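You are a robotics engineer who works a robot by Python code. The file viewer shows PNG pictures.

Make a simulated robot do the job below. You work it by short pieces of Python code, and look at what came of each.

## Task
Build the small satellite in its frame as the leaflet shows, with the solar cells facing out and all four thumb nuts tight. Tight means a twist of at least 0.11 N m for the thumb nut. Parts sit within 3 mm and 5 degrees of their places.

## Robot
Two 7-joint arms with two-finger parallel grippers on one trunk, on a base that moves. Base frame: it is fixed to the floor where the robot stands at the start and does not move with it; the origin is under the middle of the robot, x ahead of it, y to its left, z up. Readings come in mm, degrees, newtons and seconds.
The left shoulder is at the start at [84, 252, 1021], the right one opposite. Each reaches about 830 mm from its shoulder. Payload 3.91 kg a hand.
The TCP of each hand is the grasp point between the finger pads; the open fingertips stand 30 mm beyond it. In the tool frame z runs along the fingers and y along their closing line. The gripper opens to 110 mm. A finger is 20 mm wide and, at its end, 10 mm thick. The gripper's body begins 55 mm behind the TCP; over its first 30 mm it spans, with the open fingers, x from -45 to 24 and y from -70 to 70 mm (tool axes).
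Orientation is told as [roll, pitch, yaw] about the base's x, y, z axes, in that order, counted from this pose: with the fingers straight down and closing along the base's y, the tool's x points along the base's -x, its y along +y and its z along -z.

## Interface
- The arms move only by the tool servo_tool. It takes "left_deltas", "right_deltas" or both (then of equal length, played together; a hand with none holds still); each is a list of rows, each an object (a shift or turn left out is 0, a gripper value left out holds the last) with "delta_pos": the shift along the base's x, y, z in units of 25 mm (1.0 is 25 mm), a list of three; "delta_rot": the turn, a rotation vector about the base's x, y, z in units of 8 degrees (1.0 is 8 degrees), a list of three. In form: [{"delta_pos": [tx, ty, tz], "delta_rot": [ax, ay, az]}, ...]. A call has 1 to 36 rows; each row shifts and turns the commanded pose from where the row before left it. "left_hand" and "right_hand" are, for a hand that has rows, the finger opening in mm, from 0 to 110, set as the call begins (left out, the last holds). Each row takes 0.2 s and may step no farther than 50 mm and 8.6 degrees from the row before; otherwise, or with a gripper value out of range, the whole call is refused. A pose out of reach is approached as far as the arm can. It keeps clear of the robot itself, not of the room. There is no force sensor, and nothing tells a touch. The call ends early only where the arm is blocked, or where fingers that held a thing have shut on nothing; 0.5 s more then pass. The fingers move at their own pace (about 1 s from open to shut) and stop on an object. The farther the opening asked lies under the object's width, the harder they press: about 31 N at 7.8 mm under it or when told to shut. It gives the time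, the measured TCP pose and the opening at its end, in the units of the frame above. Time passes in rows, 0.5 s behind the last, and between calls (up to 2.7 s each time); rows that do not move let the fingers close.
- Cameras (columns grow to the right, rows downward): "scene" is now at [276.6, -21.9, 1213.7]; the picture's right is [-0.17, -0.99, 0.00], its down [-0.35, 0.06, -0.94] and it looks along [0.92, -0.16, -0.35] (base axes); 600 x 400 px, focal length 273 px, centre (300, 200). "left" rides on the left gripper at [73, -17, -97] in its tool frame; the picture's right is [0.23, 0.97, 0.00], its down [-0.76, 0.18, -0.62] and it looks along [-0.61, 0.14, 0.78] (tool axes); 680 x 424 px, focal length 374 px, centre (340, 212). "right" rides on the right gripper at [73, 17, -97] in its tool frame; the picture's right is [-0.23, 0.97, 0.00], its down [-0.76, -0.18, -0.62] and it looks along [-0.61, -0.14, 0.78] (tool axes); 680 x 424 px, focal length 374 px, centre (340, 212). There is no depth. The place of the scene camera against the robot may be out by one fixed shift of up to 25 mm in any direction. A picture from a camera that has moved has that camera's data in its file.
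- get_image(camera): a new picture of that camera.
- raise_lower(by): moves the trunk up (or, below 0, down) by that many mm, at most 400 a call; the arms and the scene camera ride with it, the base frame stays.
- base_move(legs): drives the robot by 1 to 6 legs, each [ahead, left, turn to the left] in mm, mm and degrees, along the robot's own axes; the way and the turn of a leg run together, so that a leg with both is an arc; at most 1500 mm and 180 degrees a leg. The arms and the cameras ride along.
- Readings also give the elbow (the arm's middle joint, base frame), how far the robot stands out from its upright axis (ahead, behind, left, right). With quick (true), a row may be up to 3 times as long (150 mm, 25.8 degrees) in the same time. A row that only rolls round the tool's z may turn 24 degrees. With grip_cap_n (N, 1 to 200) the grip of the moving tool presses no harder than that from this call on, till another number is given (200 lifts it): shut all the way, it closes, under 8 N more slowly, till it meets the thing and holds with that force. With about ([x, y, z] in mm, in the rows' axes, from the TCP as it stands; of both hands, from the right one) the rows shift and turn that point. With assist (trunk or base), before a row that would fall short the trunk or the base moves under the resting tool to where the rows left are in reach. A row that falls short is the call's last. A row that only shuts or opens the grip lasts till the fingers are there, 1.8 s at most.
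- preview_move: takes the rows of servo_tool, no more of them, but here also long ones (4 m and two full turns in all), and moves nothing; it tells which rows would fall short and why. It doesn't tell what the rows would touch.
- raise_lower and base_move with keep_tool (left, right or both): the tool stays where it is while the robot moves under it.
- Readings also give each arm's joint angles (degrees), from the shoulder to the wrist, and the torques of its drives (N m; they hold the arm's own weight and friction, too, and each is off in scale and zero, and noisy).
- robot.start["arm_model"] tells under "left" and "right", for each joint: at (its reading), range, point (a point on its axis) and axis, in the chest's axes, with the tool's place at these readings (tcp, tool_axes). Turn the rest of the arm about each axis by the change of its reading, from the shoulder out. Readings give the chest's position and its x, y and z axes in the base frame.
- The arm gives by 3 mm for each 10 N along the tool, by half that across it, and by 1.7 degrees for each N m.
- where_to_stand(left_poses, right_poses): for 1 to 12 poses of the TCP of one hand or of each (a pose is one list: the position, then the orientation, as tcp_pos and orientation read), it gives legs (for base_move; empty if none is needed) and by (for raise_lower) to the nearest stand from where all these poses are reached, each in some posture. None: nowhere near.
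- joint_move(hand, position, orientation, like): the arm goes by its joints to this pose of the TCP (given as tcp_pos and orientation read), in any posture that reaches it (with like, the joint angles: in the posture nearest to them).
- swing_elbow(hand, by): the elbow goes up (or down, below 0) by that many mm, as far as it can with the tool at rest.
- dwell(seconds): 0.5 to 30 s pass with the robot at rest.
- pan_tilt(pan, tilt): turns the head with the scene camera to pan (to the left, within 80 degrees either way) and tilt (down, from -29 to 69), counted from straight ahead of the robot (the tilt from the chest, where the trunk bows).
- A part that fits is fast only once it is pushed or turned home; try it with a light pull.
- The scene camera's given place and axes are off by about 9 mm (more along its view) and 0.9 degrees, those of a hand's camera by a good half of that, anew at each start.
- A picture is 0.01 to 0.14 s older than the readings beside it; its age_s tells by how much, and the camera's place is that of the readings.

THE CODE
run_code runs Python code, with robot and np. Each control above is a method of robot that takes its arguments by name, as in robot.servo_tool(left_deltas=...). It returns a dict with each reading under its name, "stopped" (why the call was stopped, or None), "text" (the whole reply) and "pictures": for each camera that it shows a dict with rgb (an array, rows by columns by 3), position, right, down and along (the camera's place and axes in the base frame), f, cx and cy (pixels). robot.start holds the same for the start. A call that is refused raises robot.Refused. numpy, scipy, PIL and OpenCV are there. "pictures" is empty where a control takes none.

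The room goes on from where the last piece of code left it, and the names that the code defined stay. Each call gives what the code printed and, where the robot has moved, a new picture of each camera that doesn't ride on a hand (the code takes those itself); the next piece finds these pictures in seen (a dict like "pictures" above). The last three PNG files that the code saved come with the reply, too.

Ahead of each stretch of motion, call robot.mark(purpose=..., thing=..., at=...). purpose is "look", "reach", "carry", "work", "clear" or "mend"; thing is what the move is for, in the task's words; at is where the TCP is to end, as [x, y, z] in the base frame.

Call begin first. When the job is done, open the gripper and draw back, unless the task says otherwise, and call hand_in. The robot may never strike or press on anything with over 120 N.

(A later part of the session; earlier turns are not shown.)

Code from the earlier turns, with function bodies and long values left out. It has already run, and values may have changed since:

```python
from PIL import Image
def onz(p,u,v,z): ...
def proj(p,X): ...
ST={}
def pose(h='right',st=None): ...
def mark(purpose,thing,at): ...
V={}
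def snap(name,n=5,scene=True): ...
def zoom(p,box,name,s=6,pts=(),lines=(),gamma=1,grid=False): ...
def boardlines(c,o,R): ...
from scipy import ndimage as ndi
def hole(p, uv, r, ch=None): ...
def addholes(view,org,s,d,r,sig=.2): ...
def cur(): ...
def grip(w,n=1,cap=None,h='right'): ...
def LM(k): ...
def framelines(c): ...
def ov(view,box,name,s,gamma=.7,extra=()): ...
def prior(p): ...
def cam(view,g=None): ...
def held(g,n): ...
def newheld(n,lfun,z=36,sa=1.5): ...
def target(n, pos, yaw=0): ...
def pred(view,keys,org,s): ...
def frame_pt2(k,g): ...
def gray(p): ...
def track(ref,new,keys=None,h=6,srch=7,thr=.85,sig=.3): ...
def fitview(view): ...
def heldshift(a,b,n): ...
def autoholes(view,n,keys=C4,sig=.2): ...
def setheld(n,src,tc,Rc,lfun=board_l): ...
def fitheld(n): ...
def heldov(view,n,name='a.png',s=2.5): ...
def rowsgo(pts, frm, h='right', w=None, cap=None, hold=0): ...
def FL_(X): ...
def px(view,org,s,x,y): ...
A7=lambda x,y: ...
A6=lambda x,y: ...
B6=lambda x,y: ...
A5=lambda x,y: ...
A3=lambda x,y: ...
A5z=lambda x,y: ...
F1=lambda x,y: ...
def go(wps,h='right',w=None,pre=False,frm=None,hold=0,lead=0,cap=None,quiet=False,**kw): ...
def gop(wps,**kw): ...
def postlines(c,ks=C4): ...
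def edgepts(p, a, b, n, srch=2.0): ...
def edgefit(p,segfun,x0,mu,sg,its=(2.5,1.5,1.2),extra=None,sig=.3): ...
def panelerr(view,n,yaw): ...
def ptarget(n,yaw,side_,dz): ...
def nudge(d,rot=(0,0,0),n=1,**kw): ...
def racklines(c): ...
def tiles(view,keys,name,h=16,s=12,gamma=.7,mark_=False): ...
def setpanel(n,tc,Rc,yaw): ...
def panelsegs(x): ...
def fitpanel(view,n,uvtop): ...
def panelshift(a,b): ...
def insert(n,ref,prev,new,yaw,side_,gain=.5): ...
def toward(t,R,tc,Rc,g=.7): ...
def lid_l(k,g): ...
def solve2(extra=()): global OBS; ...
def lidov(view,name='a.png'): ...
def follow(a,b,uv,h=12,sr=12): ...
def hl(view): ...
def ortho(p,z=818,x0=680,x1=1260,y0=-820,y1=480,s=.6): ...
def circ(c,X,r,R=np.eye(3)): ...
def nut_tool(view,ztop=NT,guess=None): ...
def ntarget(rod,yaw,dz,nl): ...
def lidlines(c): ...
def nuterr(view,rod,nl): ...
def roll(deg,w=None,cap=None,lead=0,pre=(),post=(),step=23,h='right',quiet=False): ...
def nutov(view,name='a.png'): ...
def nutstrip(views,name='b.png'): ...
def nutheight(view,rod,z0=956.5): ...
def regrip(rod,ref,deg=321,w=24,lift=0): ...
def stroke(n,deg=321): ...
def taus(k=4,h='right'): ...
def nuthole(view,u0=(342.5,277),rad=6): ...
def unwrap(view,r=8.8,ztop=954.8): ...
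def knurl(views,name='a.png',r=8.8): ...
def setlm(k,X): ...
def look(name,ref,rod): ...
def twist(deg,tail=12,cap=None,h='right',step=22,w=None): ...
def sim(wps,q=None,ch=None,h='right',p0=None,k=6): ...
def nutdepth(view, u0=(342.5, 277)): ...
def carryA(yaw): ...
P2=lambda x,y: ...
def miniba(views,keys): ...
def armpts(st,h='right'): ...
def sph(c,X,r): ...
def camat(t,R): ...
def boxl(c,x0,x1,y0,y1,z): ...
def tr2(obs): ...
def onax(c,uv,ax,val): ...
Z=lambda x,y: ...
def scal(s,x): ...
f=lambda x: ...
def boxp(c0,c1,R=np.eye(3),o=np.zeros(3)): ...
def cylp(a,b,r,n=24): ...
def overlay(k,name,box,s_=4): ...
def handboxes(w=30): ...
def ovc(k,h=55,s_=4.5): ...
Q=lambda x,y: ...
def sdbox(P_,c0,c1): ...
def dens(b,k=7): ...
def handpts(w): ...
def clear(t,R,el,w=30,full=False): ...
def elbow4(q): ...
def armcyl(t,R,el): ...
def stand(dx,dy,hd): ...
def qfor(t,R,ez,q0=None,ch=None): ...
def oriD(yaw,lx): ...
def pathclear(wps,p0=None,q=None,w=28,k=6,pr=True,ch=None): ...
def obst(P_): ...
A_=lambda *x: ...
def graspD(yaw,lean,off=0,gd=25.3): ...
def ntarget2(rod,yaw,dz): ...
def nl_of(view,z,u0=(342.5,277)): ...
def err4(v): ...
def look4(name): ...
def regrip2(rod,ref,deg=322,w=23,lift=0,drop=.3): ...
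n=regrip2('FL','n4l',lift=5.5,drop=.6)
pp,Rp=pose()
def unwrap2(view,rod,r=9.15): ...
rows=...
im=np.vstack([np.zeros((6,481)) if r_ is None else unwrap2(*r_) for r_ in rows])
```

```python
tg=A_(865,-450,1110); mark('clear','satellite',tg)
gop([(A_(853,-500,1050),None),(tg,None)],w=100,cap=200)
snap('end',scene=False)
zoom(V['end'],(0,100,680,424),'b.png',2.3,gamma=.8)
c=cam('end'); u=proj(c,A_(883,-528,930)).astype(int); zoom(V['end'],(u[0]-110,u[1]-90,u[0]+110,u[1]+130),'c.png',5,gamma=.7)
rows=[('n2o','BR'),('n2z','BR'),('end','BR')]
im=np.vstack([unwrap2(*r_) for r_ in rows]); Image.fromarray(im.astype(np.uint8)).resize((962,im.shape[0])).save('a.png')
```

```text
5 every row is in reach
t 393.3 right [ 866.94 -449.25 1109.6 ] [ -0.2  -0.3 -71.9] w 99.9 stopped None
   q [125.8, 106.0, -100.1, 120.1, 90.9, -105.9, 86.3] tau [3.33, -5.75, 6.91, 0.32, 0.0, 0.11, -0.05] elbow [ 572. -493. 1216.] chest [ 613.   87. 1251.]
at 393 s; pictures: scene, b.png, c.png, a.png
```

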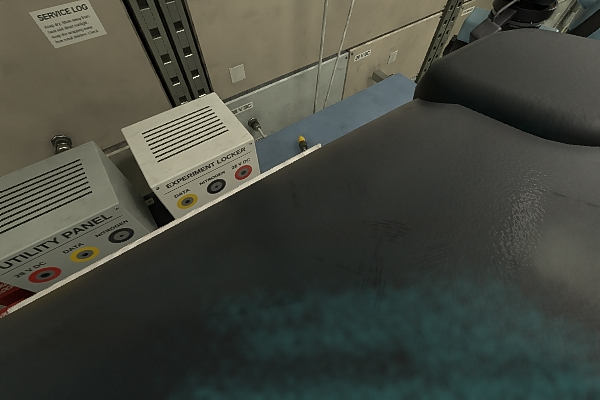

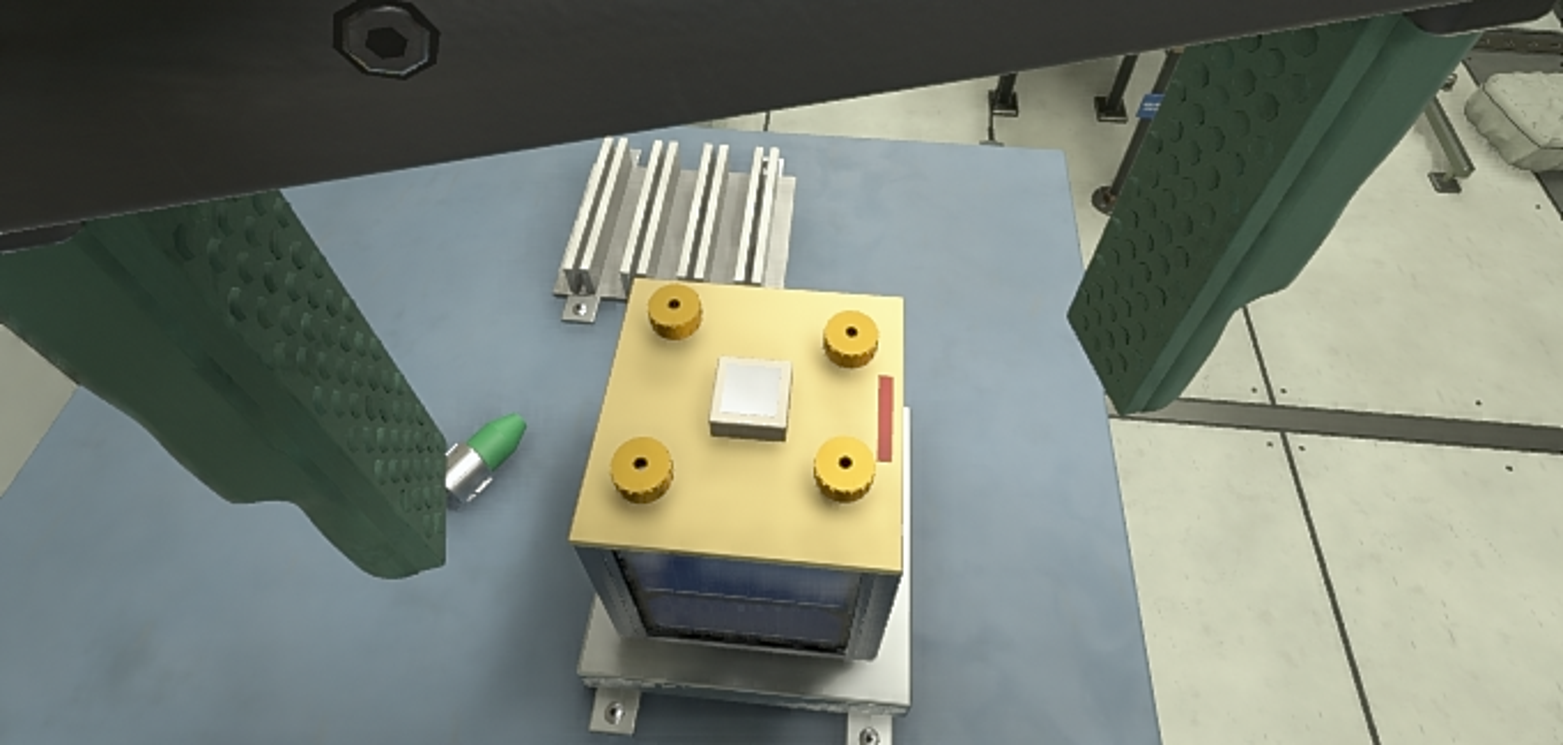

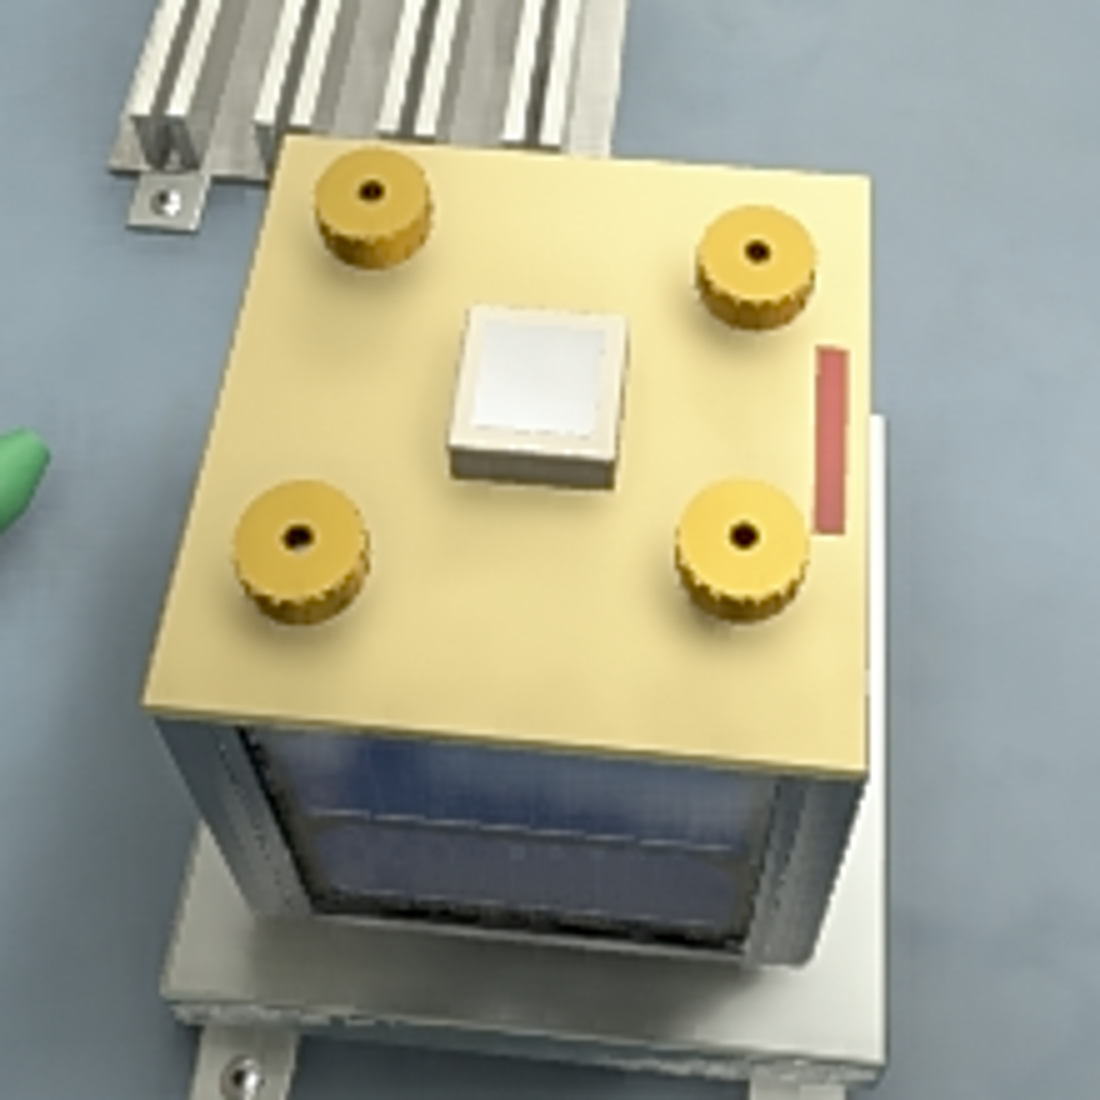

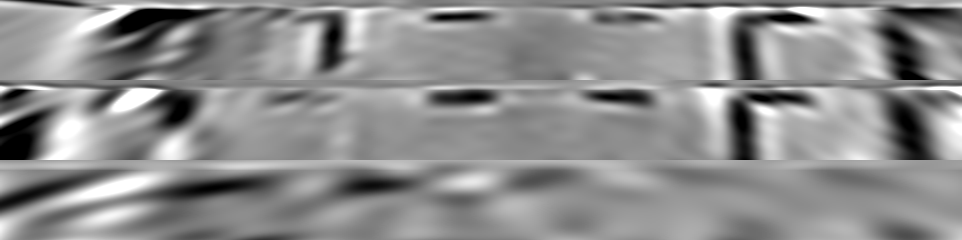

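Request:
hand_in()

```text
Handed in.
```

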